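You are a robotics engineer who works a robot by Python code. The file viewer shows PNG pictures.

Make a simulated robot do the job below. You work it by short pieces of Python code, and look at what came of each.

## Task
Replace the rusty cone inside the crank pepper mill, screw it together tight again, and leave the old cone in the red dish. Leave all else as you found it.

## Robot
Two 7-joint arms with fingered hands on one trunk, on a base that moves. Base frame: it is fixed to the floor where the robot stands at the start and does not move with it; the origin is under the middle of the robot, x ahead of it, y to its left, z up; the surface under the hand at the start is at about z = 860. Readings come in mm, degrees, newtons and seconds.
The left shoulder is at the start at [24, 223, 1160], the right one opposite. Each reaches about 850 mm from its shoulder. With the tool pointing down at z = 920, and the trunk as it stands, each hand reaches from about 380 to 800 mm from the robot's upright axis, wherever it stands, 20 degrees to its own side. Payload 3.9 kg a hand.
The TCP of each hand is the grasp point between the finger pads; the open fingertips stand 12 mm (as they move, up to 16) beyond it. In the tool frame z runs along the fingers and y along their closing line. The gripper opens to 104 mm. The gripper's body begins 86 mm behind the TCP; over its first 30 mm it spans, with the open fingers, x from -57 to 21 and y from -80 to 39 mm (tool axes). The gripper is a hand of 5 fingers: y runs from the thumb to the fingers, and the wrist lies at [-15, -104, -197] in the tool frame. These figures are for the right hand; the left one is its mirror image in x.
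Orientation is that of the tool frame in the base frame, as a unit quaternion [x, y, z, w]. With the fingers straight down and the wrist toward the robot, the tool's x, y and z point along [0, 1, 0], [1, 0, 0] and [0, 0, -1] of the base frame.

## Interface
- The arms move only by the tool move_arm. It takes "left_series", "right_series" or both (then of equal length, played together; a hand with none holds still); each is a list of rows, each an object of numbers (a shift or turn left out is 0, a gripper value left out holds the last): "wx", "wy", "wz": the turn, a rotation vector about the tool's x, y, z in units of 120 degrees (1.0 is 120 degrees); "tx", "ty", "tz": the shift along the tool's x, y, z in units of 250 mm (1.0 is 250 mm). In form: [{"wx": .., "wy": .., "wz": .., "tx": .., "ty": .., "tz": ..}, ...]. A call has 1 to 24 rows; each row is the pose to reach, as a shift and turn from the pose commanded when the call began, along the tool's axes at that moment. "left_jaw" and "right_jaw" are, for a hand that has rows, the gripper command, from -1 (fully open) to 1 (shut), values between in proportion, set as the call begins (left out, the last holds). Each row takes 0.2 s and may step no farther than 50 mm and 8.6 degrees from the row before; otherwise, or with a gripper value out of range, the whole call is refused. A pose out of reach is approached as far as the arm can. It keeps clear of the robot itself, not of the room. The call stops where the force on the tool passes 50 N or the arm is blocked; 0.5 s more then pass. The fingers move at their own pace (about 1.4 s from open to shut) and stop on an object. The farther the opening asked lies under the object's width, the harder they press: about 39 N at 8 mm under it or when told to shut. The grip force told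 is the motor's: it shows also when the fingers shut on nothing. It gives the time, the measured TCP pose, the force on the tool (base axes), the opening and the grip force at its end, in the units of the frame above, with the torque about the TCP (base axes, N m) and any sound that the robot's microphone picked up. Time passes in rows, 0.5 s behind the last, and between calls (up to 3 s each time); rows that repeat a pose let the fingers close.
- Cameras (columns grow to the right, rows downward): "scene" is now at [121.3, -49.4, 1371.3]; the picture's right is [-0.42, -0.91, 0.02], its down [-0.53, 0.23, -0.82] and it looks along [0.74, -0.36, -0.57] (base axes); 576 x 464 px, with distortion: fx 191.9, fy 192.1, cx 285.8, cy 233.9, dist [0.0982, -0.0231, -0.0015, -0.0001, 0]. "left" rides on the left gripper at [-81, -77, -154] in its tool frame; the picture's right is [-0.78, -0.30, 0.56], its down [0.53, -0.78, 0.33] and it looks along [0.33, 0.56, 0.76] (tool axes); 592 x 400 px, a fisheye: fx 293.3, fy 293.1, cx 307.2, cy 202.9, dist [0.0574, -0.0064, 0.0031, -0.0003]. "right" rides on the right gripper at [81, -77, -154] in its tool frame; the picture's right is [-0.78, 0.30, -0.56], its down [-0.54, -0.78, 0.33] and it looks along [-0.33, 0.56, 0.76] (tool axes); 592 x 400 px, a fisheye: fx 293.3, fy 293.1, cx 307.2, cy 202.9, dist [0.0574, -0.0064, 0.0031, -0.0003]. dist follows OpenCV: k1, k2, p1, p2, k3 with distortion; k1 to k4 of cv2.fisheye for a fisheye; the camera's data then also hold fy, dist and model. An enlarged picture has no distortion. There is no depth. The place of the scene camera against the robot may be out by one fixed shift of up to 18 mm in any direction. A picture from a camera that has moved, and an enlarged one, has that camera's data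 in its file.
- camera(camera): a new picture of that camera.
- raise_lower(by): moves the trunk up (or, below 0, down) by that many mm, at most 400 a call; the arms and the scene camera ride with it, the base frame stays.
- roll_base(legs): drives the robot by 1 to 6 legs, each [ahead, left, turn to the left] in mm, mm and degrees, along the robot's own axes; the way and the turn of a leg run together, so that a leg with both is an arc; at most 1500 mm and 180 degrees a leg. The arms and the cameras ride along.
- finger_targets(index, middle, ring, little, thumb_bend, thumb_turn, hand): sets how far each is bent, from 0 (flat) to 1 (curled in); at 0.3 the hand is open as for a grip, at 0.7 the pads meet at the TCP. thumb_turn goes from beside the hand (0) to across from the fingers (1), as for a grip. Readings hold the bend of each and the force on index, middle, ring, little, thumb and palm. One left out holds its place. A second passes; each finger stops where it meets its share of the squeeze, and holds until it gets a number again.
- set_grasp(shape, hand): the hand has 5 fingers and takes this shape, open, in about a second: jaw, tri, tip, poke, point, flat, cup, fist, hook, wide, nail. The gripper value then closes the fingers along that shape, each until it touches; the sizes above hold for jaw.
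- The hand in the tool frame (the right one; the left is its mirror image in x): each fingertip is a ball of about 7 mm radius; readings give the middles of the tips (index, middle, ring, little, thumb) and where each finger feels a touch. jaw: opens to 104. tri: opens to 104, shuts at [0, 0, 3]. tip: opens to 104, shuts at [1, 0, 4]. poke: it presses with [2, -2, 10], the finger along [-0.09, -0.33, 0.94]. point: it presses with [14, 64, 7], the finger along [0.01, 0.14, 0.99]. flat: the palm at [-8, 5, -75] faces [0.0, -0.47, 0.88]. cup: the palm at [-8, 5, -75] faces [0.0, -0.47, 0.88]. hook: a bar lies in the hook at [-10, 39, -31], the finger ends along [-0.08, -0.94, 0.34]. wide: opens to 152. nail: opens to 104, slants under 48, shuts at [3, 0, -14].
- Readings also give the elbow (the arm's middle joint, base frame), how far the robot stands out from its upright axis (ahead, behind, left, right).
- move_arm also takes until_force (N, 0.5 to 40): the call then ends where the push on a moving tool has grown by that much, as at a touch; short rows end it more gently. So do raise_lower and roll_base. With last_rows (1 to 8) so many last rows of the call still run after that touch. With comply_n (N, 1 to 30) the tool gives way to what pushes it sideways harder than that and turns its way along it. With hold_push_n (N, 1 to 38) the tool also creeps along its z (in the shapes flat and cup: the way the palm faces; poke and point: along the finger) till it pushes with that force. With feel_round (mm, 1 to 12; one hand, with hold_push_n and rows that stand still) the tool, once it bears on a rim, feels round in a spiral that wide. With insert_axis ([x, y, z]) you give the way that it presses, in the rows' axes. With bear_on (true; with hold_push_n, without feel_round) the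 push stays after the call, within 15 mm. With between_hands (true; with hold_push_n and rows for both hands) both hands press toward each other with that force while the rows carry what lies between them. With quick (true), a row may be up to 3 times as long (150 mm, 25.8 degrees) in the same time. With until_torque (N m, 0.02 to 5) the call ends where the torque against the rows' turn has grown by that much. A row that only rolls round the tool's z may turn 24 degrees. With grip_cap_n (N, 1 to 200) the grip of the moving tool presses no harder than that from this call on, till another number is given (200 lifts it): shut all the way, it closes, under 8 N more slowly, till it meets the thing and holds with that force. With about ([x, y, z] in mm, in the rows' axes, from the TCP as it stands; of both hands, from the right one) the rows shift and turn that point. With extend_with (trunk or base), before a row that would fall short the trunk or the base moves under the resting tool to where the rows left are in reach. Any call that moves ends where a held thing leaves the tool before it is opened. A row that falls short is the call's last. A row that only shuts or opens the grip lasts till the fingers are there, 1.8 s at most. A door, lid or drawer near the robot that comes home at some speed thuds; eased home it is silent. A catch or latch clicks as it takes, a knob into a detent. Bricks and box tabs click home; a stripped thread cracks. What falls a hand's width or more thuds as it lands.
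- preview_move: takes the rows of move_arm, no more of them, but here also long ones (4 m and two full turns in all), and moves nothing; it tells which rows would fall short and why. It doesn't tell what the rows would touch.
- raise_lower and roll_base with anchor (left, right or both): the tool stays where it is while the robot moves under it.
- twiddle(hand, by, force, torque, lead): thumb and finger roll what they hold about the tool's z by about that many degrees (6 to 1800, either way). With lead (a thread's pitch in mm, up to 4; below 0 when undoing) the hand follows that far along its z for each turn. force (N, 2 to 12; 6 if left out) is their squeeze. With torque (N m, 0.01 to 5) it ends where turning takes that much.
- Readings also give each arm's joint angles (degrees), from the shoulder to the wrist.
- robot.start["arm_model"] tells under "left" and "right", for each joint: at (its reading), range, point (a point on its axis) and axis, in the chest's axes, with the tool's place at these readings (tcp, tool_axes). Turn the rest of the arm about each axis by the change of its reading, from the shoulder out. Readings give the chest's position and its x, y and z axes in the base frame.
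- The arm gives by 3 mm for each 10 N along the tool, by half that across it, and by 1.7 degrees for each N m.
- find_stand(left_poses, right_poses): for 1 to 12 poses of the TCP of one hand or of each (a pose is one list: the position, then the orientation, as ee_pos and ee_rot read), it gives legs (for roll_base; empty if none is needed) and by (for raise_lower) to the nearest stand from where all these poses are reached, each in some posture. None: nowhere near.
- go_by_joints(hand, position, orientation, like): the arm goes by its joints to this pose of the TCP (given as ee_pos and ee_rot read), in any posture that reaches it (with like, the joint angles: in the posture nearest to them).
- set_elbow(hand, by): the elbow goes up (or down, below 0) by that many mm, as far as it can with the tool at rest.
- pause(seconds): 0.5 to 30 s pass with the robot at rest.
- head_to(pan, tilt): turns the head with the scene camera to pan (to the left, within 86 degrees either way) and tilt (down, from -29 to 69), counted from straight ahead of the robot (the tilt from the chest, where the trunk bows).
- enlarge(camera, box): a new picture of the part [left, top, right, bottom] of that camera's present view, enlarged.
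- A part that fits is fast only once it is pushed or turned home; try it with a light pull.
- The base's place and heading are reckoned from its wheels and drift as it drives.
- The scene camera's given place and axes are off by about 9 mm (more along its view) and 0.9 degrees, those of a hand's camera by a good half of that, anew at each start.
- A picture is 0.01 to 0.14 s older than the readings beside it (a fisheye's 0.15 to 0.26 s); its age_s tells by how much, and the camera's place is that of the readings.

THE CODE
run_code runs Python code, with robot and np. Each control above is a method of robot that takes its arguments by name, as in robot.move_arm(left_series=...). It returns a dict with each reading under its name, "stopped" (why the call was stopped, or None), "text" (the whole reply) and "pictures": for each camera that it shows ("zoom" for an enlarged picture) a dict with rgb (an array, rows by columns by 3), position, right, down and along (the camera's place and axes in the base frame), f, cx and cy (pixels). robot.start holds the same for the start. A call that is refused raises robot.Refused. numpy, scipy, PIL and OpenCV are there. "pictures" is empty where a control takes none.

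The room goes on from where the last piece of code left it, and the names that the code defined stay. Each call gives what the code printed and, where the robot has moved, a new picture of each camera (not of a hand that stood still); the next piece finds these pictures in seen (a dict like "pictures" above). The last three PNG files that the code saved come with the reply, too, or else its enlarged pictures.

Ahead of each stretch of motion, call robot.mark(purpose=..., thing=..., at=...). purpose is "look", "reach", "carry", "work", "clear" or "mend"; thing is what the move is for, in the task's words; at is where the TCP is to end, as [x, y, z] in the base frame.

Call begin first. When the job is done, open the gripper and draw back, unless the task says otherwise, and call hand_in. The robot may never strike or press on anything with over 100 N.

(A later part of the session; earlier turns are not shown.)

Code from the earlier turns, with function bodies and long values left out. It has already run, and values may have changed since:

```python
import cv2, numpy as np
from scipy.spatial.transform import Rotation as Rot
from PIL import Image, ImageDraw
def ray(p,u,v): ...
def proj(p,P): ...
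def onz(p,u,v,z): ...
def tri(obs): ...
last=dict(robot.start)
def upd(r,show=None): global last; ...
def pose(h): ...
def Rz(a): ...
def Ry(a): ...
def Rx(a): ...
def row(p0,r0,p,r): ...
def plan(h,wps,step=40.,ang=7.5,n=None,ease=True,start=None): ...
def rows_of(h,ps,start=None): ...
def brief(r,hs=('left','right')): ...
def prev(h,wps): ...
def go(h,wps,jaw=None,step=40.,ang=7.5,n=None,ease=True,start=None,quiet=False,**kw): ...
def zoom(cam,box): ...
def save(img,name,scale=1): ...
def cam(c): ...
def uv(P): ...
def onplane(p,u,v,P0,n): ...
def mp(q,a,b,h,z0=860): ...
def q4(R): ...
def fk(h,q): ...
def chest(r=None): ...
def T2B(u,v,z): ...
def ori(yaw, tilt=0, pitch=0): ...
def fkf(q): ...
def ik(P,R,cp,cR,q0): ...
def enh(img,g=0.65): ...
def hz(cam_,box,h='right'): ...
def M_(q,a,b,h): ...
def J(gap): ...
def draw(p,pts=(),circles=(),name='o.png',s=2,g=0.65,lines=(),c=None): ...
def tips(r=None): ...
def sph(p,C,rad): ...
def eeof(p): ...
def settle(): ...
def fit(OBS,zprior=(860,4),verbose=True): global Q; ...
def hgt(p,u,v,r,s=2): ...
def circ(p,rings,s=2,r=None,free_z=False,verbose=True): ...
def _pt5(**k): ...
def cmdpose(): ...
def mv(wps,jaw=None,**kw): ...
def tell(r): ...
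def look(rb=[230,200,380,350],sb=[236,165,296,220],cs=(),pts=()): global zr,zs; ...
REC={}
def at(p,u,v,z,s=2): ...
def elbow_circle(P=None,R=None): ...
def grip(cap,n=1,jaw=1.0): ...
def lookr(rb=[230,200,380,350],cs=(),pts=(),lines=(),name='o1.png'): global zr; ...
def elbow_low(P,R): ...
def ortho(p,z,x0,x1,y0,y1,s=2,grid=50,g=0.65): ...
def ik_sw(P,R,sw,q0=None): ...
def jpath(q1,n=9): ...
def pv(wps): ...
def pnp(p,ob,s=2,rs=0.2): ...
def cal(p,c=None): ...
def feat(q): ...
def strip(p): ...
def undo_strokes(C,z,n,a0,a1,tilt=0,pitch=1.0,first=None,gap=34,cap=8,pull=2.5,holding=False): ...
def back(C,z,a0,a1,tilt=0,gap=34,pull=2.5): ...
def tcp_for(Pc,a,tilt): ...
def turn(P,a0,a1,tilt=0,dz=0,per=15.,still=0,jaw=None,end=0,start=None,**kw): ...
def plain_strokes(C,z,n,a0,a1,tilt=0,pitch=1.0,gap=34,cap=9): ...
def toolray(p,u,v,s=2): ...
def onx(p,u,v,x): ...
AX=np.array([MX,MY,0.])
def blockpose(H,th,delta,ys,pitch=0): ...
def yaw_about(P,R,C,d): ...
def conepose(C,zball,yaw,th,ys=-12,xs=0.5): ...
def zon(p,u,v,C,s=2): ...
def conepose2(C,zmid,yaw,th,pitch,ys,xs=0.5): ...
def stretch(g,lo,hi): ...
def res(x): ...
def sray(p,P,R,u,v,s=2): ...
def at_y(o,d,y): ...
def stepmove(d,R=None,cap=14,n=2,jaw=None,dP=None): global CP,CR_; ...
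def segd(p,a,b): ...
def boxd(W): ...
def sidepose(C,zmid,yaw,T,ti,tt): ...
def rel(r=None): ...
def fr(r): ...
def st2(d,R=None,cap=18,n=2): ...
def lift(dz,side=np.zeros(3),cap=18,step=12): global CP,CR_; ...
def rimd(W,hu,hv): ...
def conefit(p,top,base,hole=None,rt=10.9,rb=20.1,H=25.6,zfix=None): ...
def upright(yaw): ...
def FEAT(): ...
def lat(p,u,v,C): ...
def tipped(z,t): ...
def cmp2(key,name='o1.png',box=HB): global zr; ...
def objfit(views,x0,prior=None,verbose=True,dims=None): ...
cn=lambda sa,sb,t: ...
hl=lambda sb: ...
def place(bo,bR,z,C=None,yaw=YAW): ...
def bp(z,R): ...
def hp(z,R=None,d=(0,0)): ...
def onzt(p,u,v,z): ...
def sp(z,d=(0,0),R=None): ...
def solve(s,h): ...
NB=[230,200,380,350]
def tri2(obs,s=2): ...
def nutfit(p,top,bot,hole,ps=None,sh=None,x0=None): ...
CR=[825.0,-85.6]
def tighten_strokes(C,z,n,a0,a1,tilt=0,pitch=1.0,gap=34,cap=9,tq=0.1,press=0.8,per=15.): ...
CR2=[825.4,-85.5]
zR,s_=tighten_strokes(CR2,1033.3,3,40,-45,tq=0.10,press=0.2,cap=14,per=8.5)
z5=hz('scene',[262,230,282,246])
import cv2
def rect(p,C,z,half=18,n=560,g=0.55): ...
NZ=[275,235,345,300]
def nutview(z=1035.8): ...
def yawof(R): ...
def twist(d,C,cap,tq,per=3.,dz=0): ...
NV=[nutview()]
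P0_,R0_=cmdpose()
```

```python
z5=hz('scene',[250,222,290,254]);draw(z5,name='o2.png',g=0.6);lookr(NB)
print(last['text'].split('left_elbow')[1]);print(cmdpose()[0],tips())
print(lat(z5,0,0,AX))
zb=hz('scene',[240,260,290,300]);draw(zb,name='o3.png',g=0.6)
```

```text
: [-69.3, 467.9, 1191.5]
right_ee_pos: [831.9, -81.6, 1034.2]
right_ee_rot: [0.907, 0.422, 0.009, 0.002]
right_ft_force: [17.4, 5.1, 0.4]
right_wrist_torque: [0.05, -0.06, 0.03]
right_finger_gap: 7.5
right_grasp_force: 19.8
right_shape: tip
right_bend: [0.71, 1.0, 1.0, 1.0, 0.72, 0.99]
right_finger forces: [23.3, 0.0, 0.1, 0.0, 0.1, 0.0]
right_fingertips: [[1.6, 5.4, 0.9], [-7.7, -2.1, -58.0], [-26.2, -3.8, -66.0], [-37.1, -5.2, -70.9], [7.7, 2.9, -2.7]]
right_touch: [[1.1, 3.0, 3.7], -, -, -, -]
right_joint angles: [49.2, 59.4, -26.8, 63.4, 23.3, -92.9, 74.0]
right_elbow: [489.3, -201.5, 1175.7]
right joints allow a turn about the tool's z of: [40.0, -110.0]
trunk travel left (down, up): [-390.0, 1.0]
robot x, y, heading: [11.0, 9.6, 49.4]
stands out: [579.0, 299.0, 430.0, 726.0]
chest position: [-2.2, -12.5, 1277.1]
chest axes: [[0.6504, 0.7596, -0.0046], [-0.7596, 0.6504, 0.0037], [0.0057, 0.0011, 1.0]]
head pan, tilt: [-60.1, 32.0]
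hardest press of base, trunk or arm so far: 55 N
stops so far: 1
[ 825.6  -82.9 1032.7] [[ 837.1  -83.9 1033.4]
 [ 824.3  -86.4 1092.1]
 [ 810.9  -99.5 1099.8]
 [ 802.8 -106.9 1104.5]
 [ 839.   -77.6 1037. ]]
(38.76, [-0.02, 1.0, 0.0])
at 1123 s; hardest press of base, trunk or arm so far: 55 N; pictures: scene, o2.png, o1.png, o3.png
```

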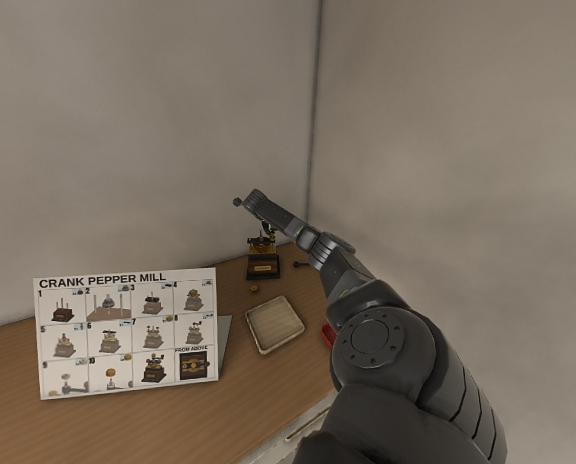

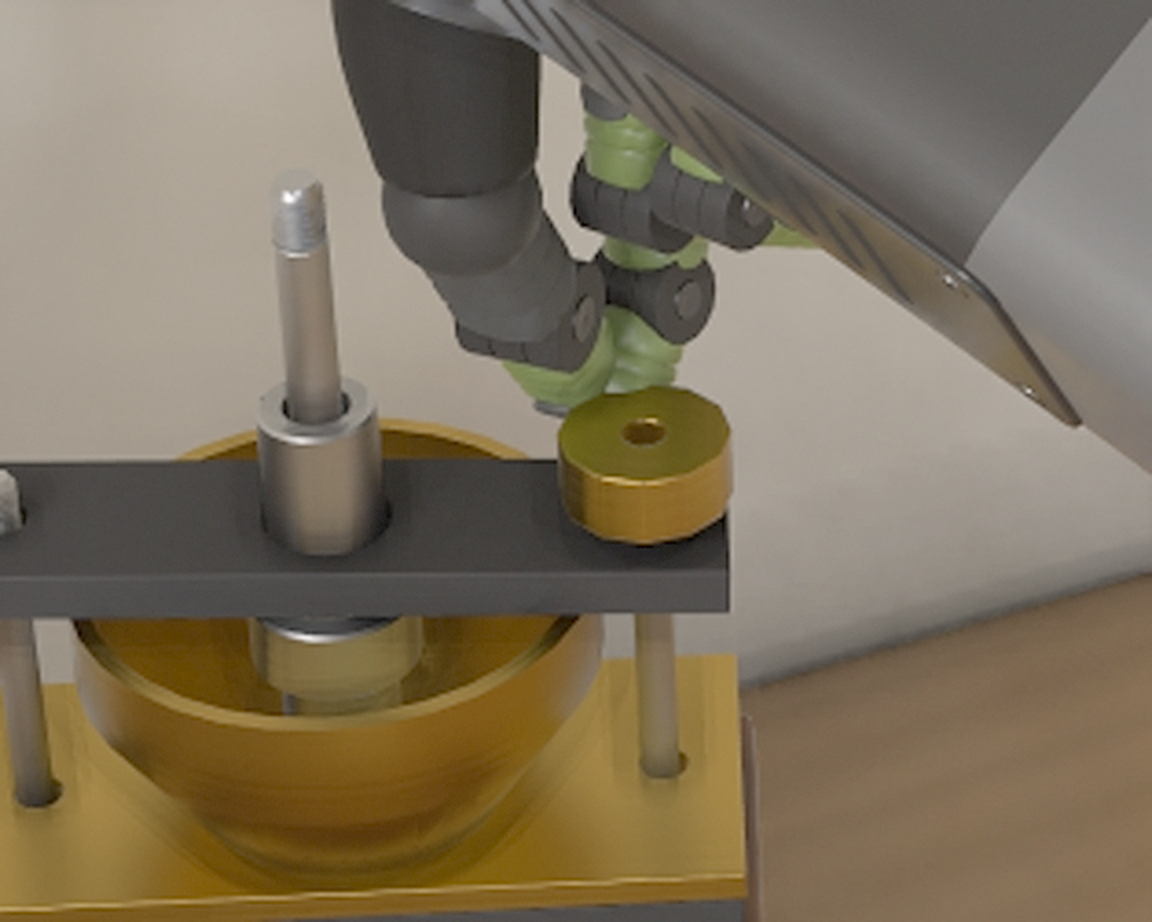

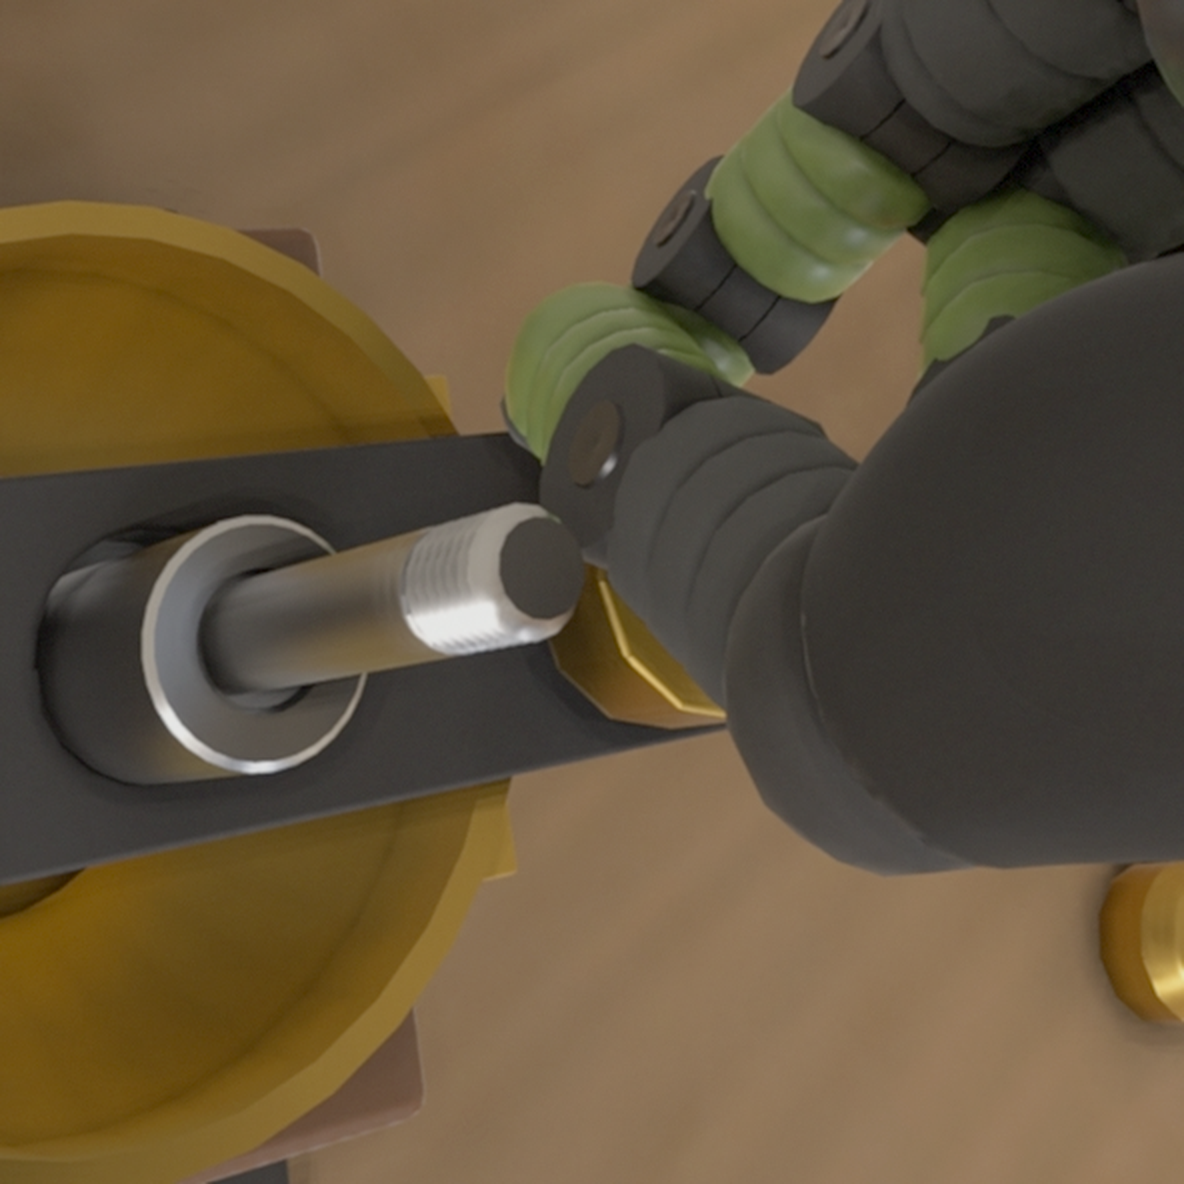

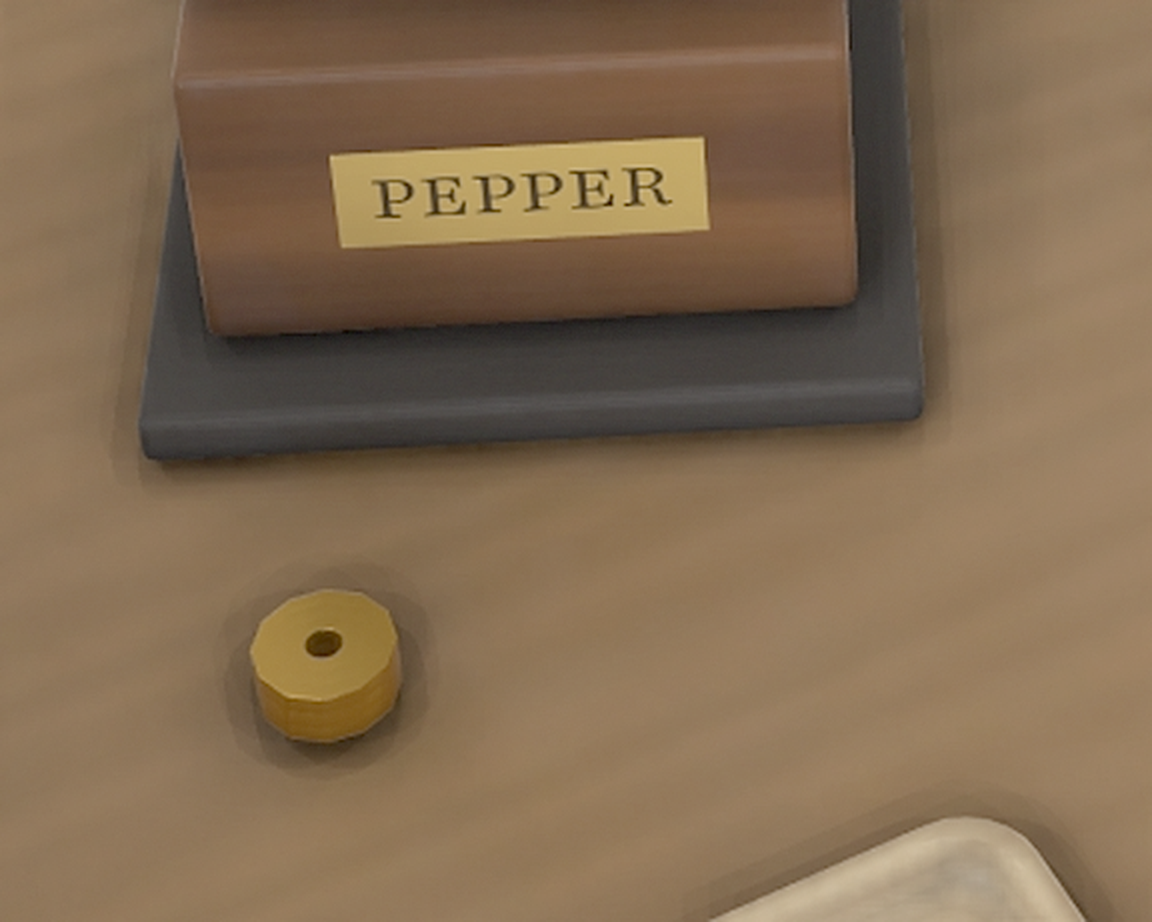

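```python
robot.mark(purpose='mend',thing='right thumb nut',at=[825.2,-85.6,1050])
P0_,R0_=cmdpose()
r=mv([(np.array([833.5,-81,1034.]),R0_),(np.array([835.5,-80.5,1038.]),R0_),(np.array([834,-81.5,1050.]),R0_)],step=5,grip_cap_n=3)
r,st=turn([825.2,-85.6,1050],-40,40,0,per=14,jaw=J(34),grip_cap_n=200)
z5=hz('scene',[244,226,282,250]);draw(z5,name='o2.png',g=0.6);lookr([200,120,380,330])
```

```text
t 1124.1 stopped: stopped in row 6 (right hand): the held thing left the tool; the commanded pose is now the measured one
right pos [834.4, -82.4, 1044.4] y [0.762, -0.648, 0.003] z [0.005, 0.003, -1.0] F [-0.3, -0.7, 0.8] T [-0.02, -0.03, 0.0] gap 5.1 grip 3.5 ff [0.1, 0.1, 0.0, 0.0, 0.0, 0.0]
   joints [52.9, 58.0, -27.5, 59.3, 21.9, -93.0, 71.3] elbow [493.4, -187.8, 1178.4]
   settled [ 835.   -82.8 1044.4] elbow uv [ 417. -324. 1178.] tips [2.1, 5.4, 2.7] [0.5, -6.6, 2.2]
    ["right joints allow a turn about the tool's z of: [30.0, -110.0]", 'hardest press of base, trunk or arm so far: 55 N', 'stops so far: 1', 'stopped in row 6 (right hand): the held thing left the tool; the commanded pose is now the measured one']
Traceback (most recent call last):
  File "code254", line 4, in <module>
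    r,st=turn([825.2,-85.6,1050],-40,40,0,per=14,jaw=J(34),grip_cap_n=200)
         ~~~~^^^^^^^^^^^^^^^^^^^^^^^^^^^^^^^^^^^^^^^^^^^^^^^^^^^^^^^^^^^^^
  File "code68", line 9, in turn
    r=upd(robot.move_arm(**a,**kw));R=Rot.from_quat(r['right_ee_rot']).as_matrix()
          ~~~~~~~~~~~~~~^^^^^^^^^^
Refused: row 1 steps farther than a row can; nothing moved
at 1124 s; hardest press of base, trunk or arm so far: 55 N; pictures: scene, right
```

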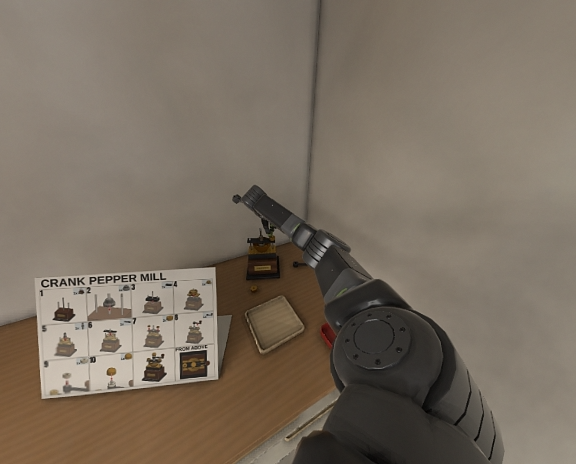

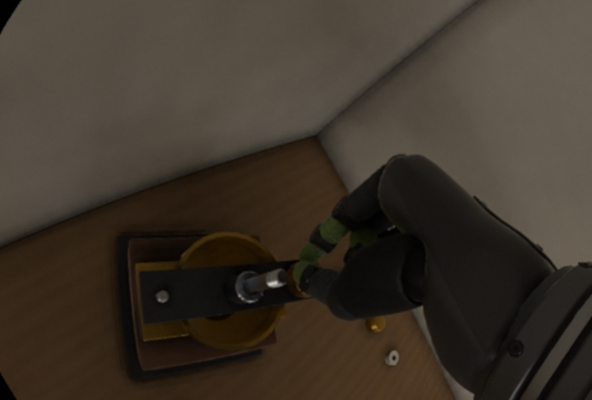

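```python
z5=hz('scene',[244,226,282,250]);draw(z5,name='o2.png',g=0.6);lookr([130,220,340,360])
```

```text
at 1124 s; hardest press of base, trunk or arm so far: 55 N; pictures: o2.png, o1.png
```

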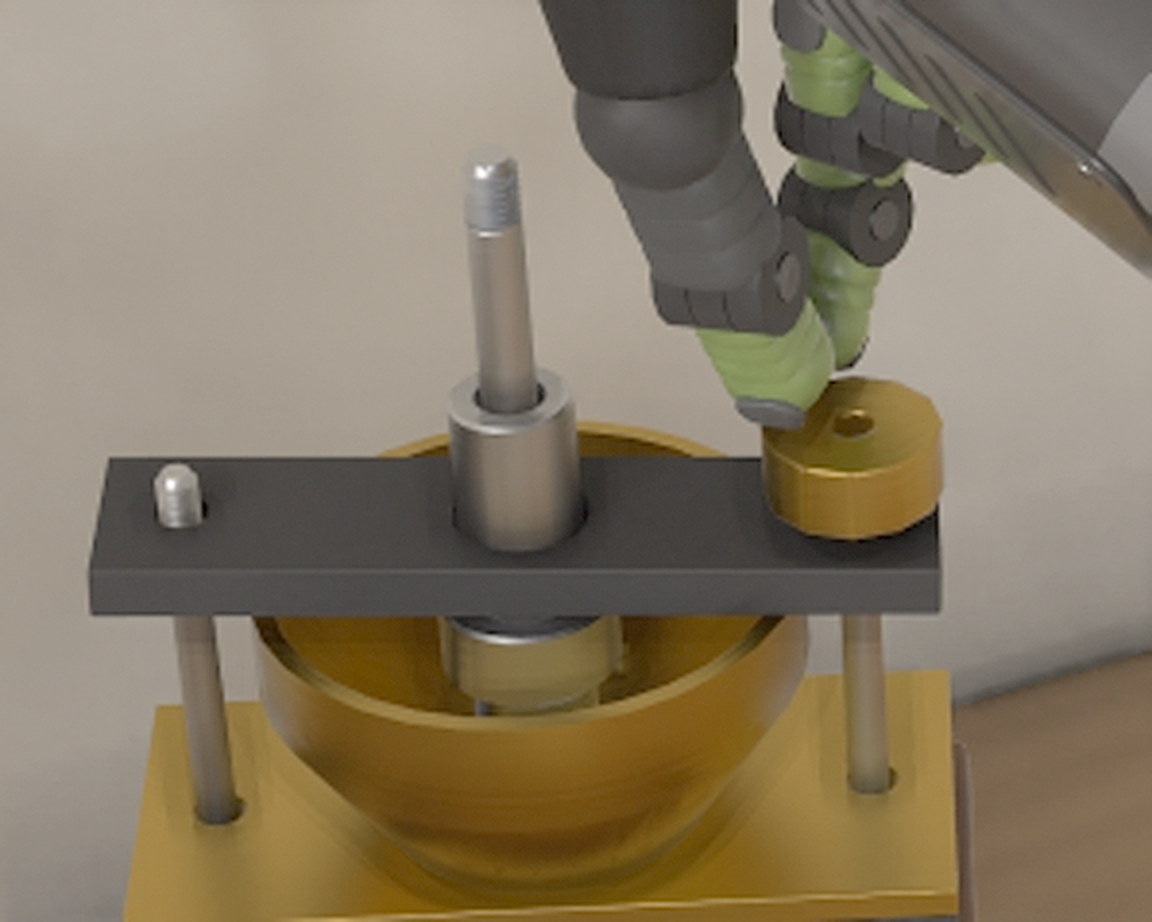

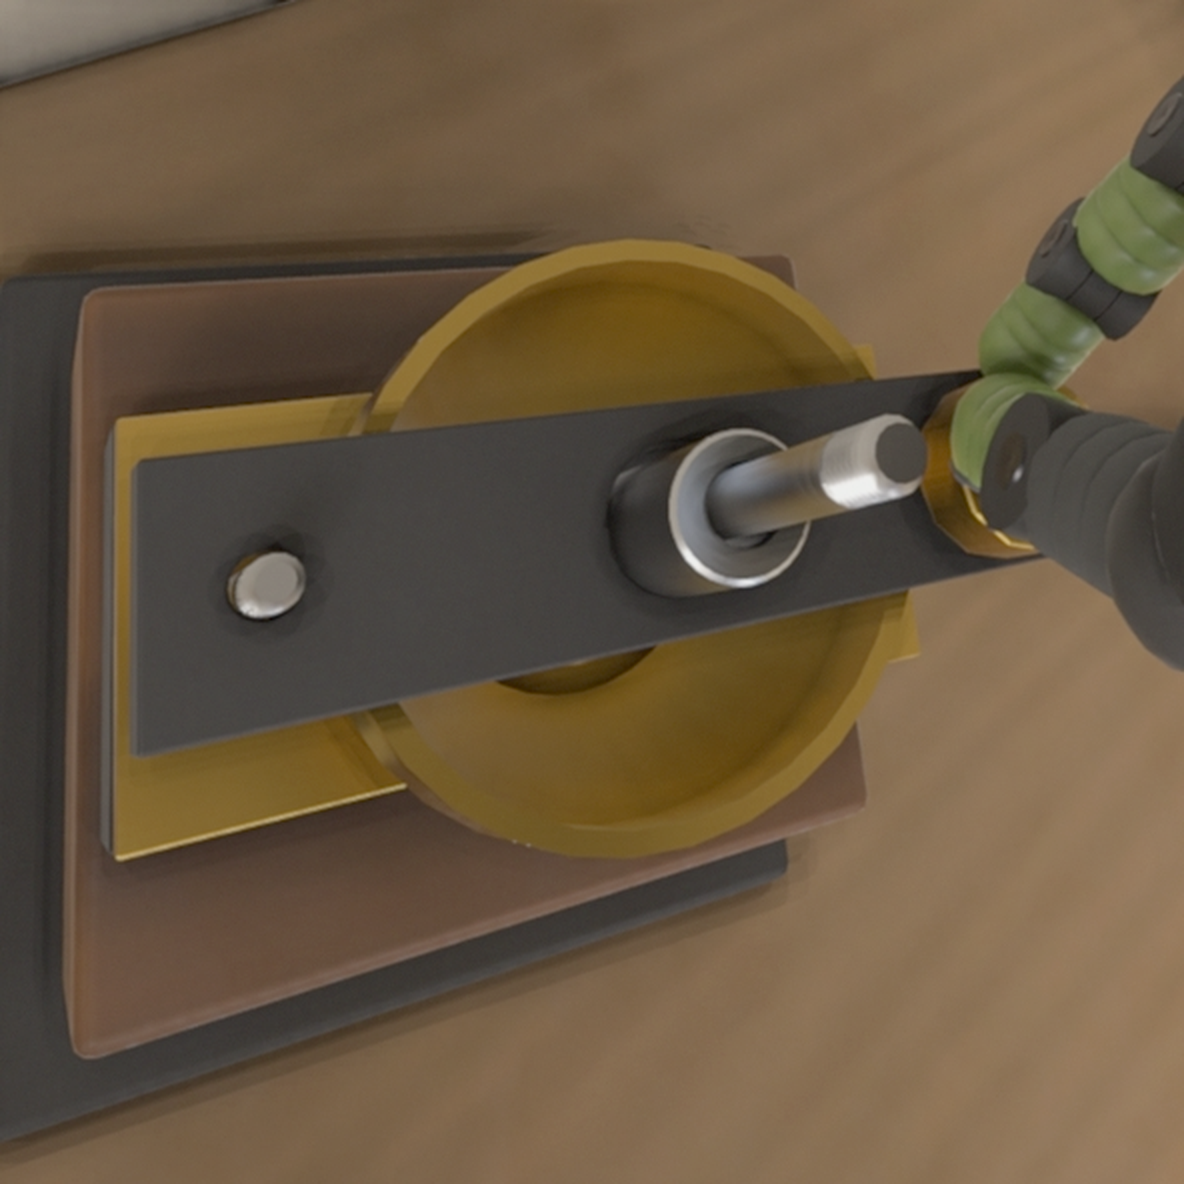

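```python
robot.mark(purpose='mend',thing='right thumb nut',at=[825,-86,1033.3])
r=mv([(np.array([828,-85,1051.]),ori(-32))],step=6,grip_cap_n=200)
Cc=np.array([825.0,-85.6])-0.6*ori(-25).apply([1,0,0])[:2]
r=mv([(np.r_[Cc,1050],ori(-25)),(np.r_[Cc,1045],ori(-25)),(np.r_[Cc,1033.3],ori(-25))],jaw=J(35),step=3.5,until_force=4)
def nutc(z=1035.8):
    p=hz('right',NZ);P,R=eeof(p);q=cal(p);n_=600;half=24
    t=np.linspace(half,-half,n_);X,Y=np.meshgrid(t,t,indexing='ij')
    ex=R.apply([1,0,0]);ex[2]=0;ex/=np.linalg.norm(ex);ey=np.cross(ex,[0,0,1.])
    Pc=P+R.apply([0,0,3.5])
    W=np.r_[Pc[:2],z]+np.outer(X.ravel(),ey)+np.outer(Y.ravel(),ex);px=proj(q,W).astype(np.float32)
    im=Image.fromarray(cv2.remap(enh(p['rgb'],0.55),px[:,0].reshape(n_,n_),px[:,1].reshape(n_,n_),cv2.INTER_CUBIC));d=ImageDraw.Draw(im)
    d.line([300,200,300,400],fill=(0,255,255));d.line([200,300,400,300],fill=(0,255,255))
    for k in range(-4,5): d.line([300+12.5*k,296,300+12.5*k,304],fill=(0,255,255));d.line([296,300+12.5*k,304,300+12.5*k],fill=(0,255,255))
    print('tips',last['right_fingertips'][0],last['right_fingertips'][4],'P',P)
    return im
nutc().resize((900,900),Image.LANCZOS).save('o1.png')
```

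```text
t 1125.3 stopped: None
right pos [828.4, -84.5, 1051.3] y [0.849, -0.528, 0.002] z [0.001, -0.002, -1.0] F [-0.2, -0.1, -1.3] T [0.03, 0.0, 0.0] gap 0.2 grip 38.9 ff [0.1, 0.1, 0.0, 0.1, 0.1, 0.0]
   joints [48.6, 61.7, -25.6, 65.4, 26.7, -90.4, 65.7] elbow [488.6, -210.3, 1181.6]
   settled [ 829.1  -84.1 1049.9] elbow uv [ 406. -344. 1182.] tips [7.8, -26.0, -13.4] [-5.0, 14.4, -7.3]
    ["right joints allow a turn about the tool's z of: [50.0, -100.0]", 'hardest press of base, trunk or arm so far: 55 N', 'stops so far: 1']
t 1127.4 stopped: None
right pos [827.1, -86.8, 1031.6] y [0.906, -0.423, 0.001] z [-0.001, -0.003, -1.0] F [-1.1, 0.0, 0.0] T [-0.03, 0.02, 0.0] gap 34.4 grip 0.1 ff [0.0, 0.0, 0.1, 0.0, 0.0, 0.0]
   joints [42.8, 64.1, -24.0, 68.2, 30.8, -85.1, 62.4] elbow [480.9, -229.6, 1176.8]
   settled [ 826.   -86.2 1033.8] elbow uv [ 393. -360. 1177.] tips [0.3, 24.5, 4.4] [0.2, -25.0, 2.4]
    ["right joints allow a turn about the tool's z of: [50.0, -90.0]", 'hardest press of base, trunk or arm so far: 55 N', 'stops so far: 1']
tips [0.3, 24.5, 4.4] [0.2, -25.0, 2.4] P [ 826.   -86.2 1033.8]
at 1127 s; hardest press of base, trunk or arm so far: 55 N; pictures: scene, right, o1.png
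```

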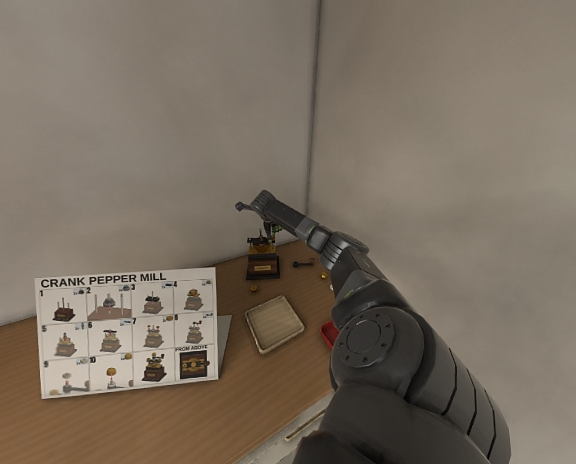

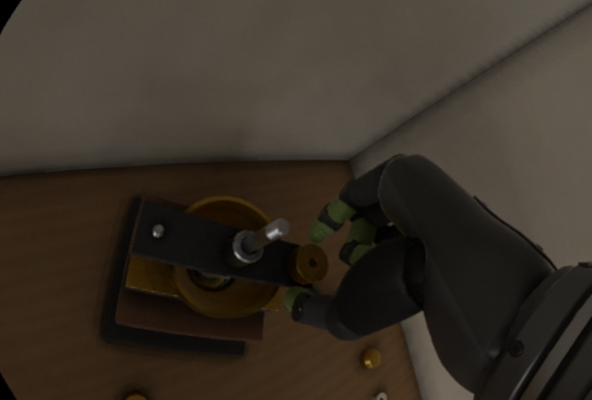

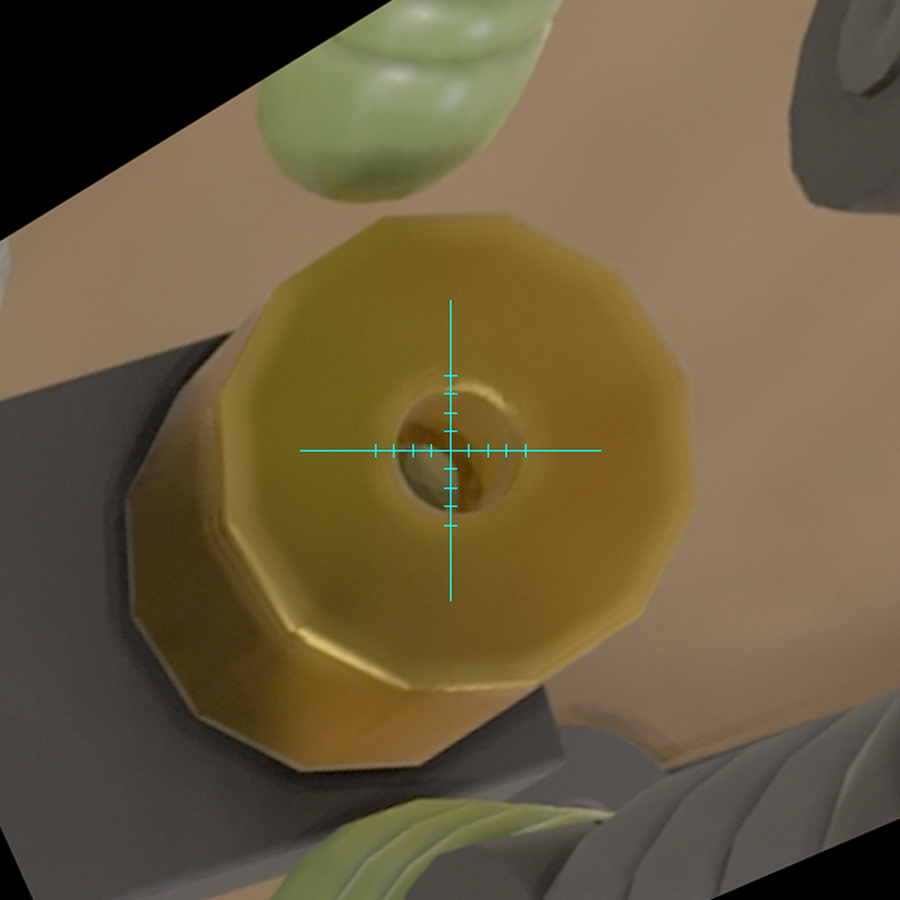

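```python
def cen(C,yaw,off=1.1): return np.array(C[:2],float)-off*ori(yaw).apply([1,0,0])[:2]
def turn2(C,z,a0,a1,tilt=0,dz=0,per=15.,still=0,jaw=None,off=1.1,start=None,end=0,**kw):
    """as turn, but the pinch runs 'off' mm to the tool's -x of C"""
    st=start or cmdpose();n=int(np.ceil(abs(a1-a0)/min(per,8.3 if (tilt or off) else 24)))
    ps=[tcp_for([*cen(C,a0,off),z],a0,tilt)]*still+[tcp_for([*cen(C,a0+(a1-a0)*i/n,off),z+dz*i/n],a0+(a1-a0)*i/n,tilt) for i in range(1,n+1)];ps+=[ps[-1]]*end
    a=dict(right_series=rows_of('right',ps,st))
    if jaw is not None: a['right_jaw']=jaw
    r=upd(robot.move_arm(**a,**kw));R=Rot.from_quat(r['right_ee_rot'])
    print('t',r['time'],'yaw',round(yawof(R),1),'pos',r['right_ee_pos'],'Ftool',np.round(R.inv().apply(r['right_ft_force']),1).tolist(),'T',r['right_wrist_torque'],'gap',r['right_finger_gap'],'ff',r['right_finger forces'][0],r['right_finger forces'][4],'tips',r['right_fingertips'][0],r['right_fingertips'][4],'|',(r['stopped'] or '')[:60],[l for l in r['text'].split('\n') if 'sound' in l or 'heard' in l or 'leant' in l or 'short' in l])
    return r,ps[-1]
r,st=turn2(CR,1033.3,-25,35,still=3,jaw=1.0,grip_cap_n=12,per=7.5)
z5=hz('scene',[244,226,282,250]);draw(z5,name='o2.png',g=0.6);nutc().resize((900,900),Image.LANCZOS).save('o1.png')
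```

```text
t 1131.0 yaw 35.1 pos [823.9, -81.3, 1034.4] Ftool [6.4, -0.3, 0.0] T [0.0, 0.02, -0.12] gap 20.4 ff 9.9 13.4 tips [-0.2, 14.8, 3.0] [4.4, -16.4, 3.1] |  []
tips [-0.2, 14.8, 3.0] [4.4, -16.4, 3.1] P [ 824.5  -81.2 1034.5]
at 1131 s; hardest press of base, trunk or arm so far: 55 N; pictures: scene, right, o2.png, o1.png
```

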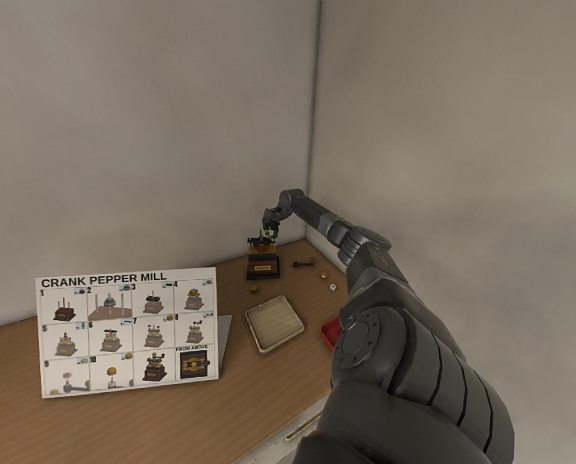

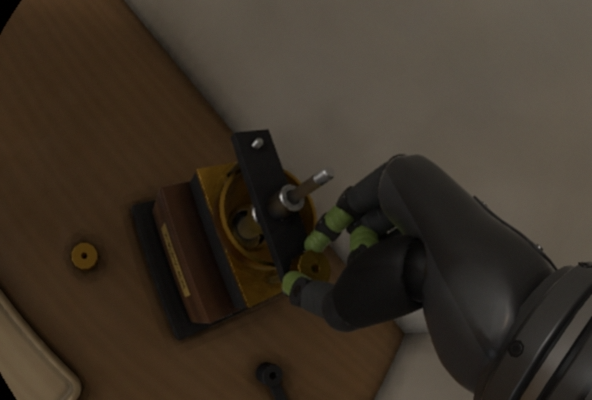

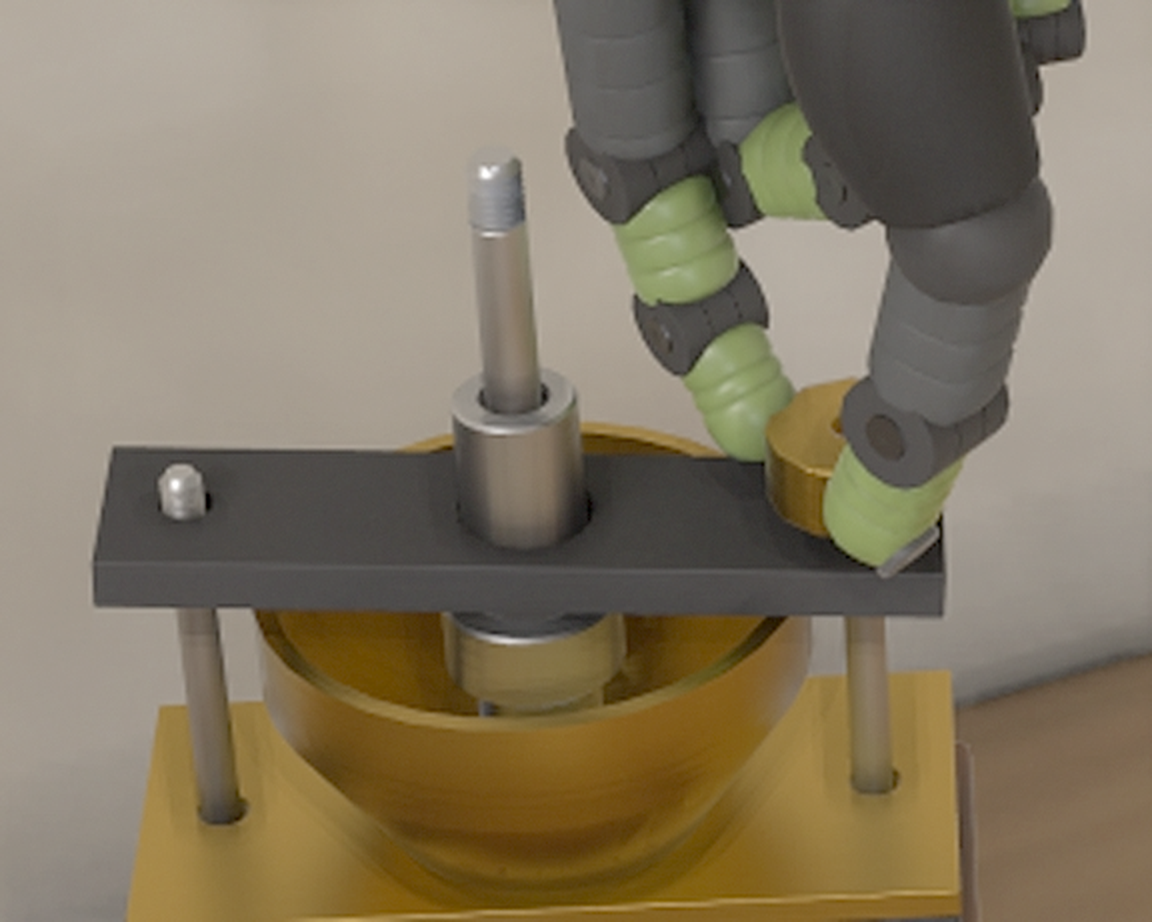

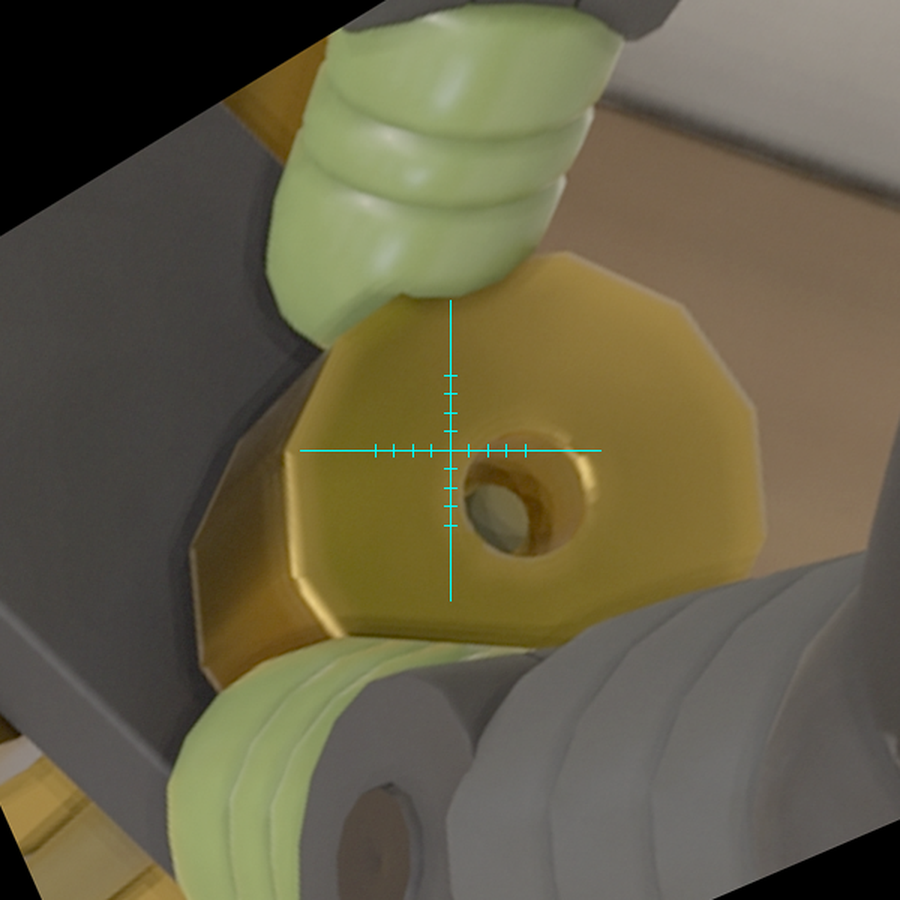

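```python
s0=REC['nutR_hover']['s'];print(s0['f'],s0['rgb'].shape);draw(s0,name='o1.png',g=0.6)
s1=REC['nutL_hover']['s'];draw(s1,name='o2.png',g=0.6)
z6=hz('scene',[258,232,278,248]);draw(z6,name='o3.png',g=0.5)
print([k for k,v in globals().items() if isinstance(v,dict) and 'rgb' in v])
```

```text
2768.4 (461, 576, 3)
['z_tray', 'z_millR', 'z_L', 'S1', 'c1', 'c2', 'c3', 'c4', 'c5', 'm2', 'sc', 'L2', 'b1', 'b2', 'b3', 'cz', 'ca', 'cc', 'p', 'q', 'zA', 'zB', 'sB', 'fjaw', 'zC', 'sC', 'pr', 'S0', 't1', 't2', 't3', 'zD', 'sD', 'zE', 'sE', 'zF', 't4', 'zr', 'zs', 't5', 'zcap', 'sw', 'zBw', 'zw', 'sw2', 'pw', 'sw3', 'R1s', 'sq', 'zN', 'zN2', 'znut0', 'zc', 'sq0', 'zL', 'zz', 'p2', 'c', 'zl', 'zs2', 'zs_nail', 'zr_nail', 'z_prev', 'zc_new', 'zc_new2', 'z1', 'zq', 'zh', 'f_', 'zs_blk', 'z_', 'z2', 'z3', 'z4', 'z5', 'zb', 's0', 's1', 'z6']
at 1131 s; hardest press of base, trunk or arm so far: 55 N; pictures: o1.png, o2.png, o3.png
```

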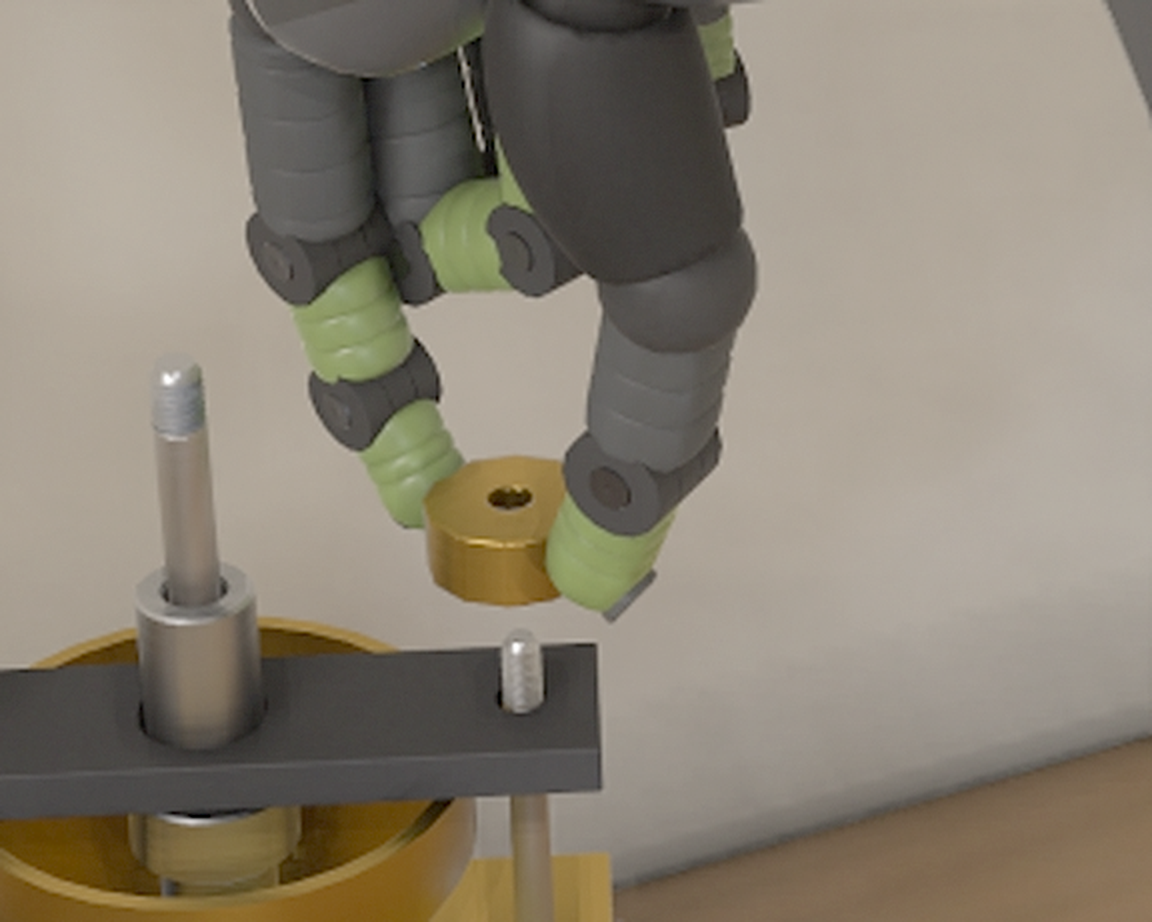

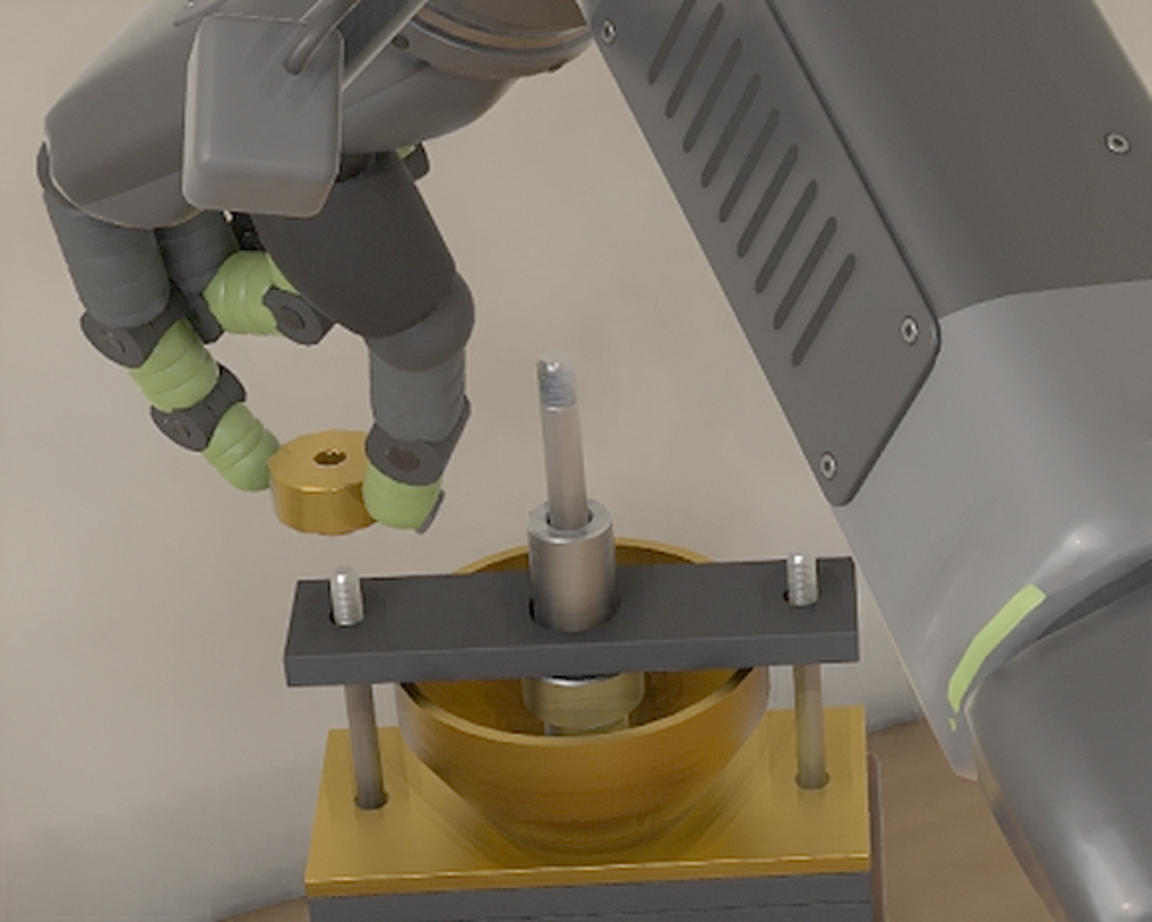

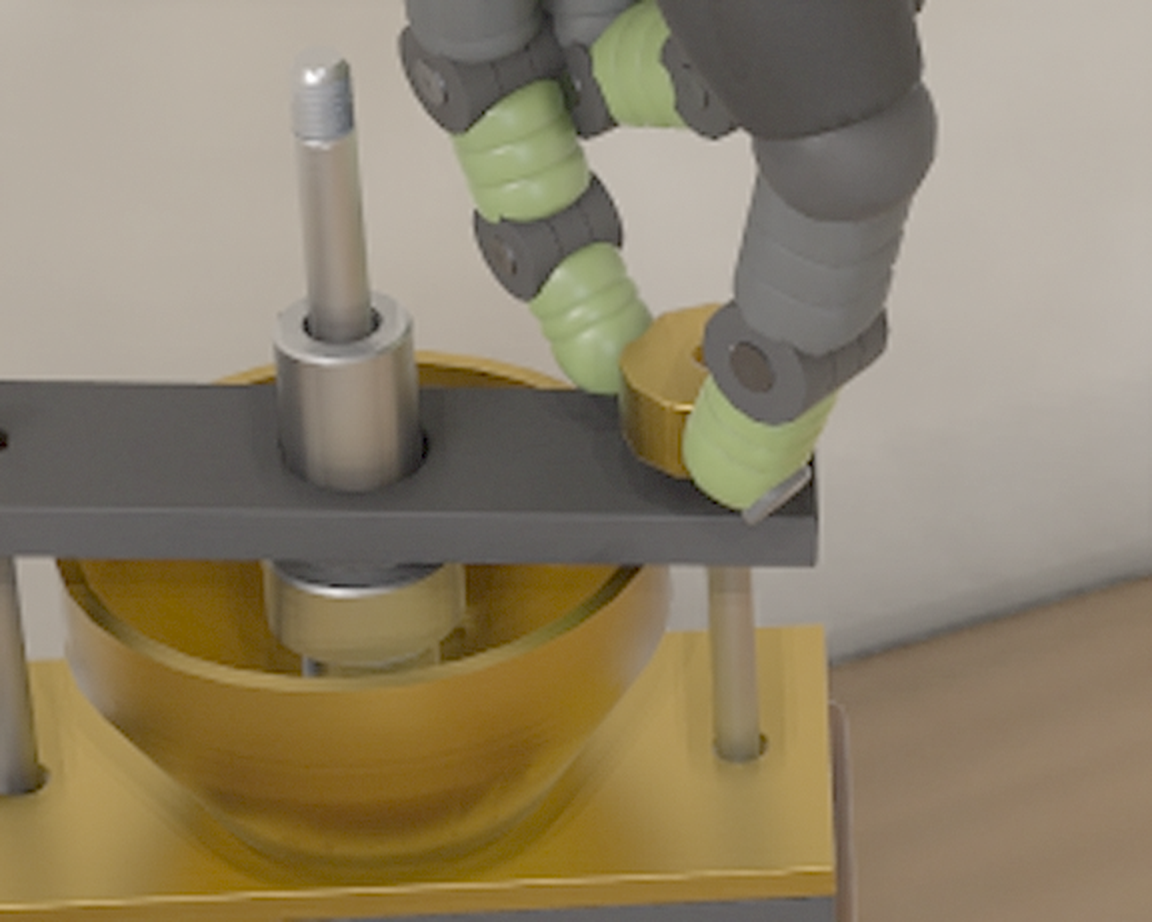

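```python
robot.mark(purpose='mend',thing='right thumb nut',at=[825,-86,1033.3])
r,st=turn2(CR,1033.5,35,-20,dz=17,still=1,jaw=J(36),off=0.5,grip_cap_n=12)
r=upd(robot.set_grasp(shape='tri',hand='right'));tell(r)
Cc=cen(CR,-20,0.8)
r=mv([(np.r_[Cc,1049],ori(-20)),(np.r_[Cc,1047],ori(-20)),(np.r_[Cc,1033.3],ori(-20))],jaw=J(36),step=3,until_force=4,grip_cap_n=200)
z5=hz('scene',[244,226,282,250]);draw(z5,name='o2.png',g=0.6);nutc().resize((900,900),Image.LANCZOS).save('o1.png');print(last['right_fingertips'])
```

```text
t 1134.3 yaw -20.0 pos [825.4, -85.4, 1051.2] Ftool [0.3, -0.0, -0.4] T [0.01, 0.02, 0.01] gap 38.6 ff 0.0 0.0 tips [-0.1, 24.5, 3.6] [0.5, -25.8, 3.2] |  []
t 1135.2 stopped: None
right pos [825.4, -85.8, 1051.2] y [0.941, -0.339, -0.003] z [-0.003, 0.0, -1.0] F [-0.5, 0.7, 0.7] T [0.04, -0.01, 0.01] gap 99.7 grip 0.1 ff [0.0, 0.0, 0.0, 0.1, 0.0, 0.1]
   joints [42.3, 65.8, -22.1, 70.1, 33.7, -84.1, 56.9] elbow [480.8, -238.7, 1184.7]
   settled [ 824.2  -85.7 1049.3] tips [8.4, 56.6, 4.4] [1.2, -59.2, 1.6]
    ['hardest press of base, trunk or arm so far: 55 N', 'stops so far: 1']
t 1137.1 stopped: None
right pos [823.6, -86.2, 1034.1] y [0.941, -0.339, -0.003] z [-0.003, 0.0, -1.0] F [0.0, 0.8, 0.3] T [-0.01, 0.01, 0.01] gap 33.0 grip 0.0 ff [0.0, 0.0, 0.1, 0.1, 0.0, 0.0]
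   joints [40.0, 65.7, -21.9, 69.8, 33.7, -82.1, 58.0] elbow [477.9, -239.7, 1178.9]
   settled [ 825.9  -87.8 1034.2] elbow uv [ 387. -369. 1179.] tips [9.3, 25.2, 5.5] [0.1, -24.9, 3.2]
    ["right joints allow a turn about the tool's z of: [60.0, -90.0]", 'hardest press of base, trunk or arm so far: 55 N', 'stops so far: 1']
tips [9.3, 25.2, 5.5] [0.1, -24.9, 3.2] P [ 825.9  -87.8 1034.2]
[[9.3, 25.2, 5.5], [-8.1, 24.4, 4.5], [-24.8, -7.1, -54.5], [-35.8, -8.0, -60.7], [0.1, -24.9, 3.2]]
at 1137 s; hardest press of base, trunk or arm so far: 55 N; pictures: scene, right, o2.png, o1.png
```

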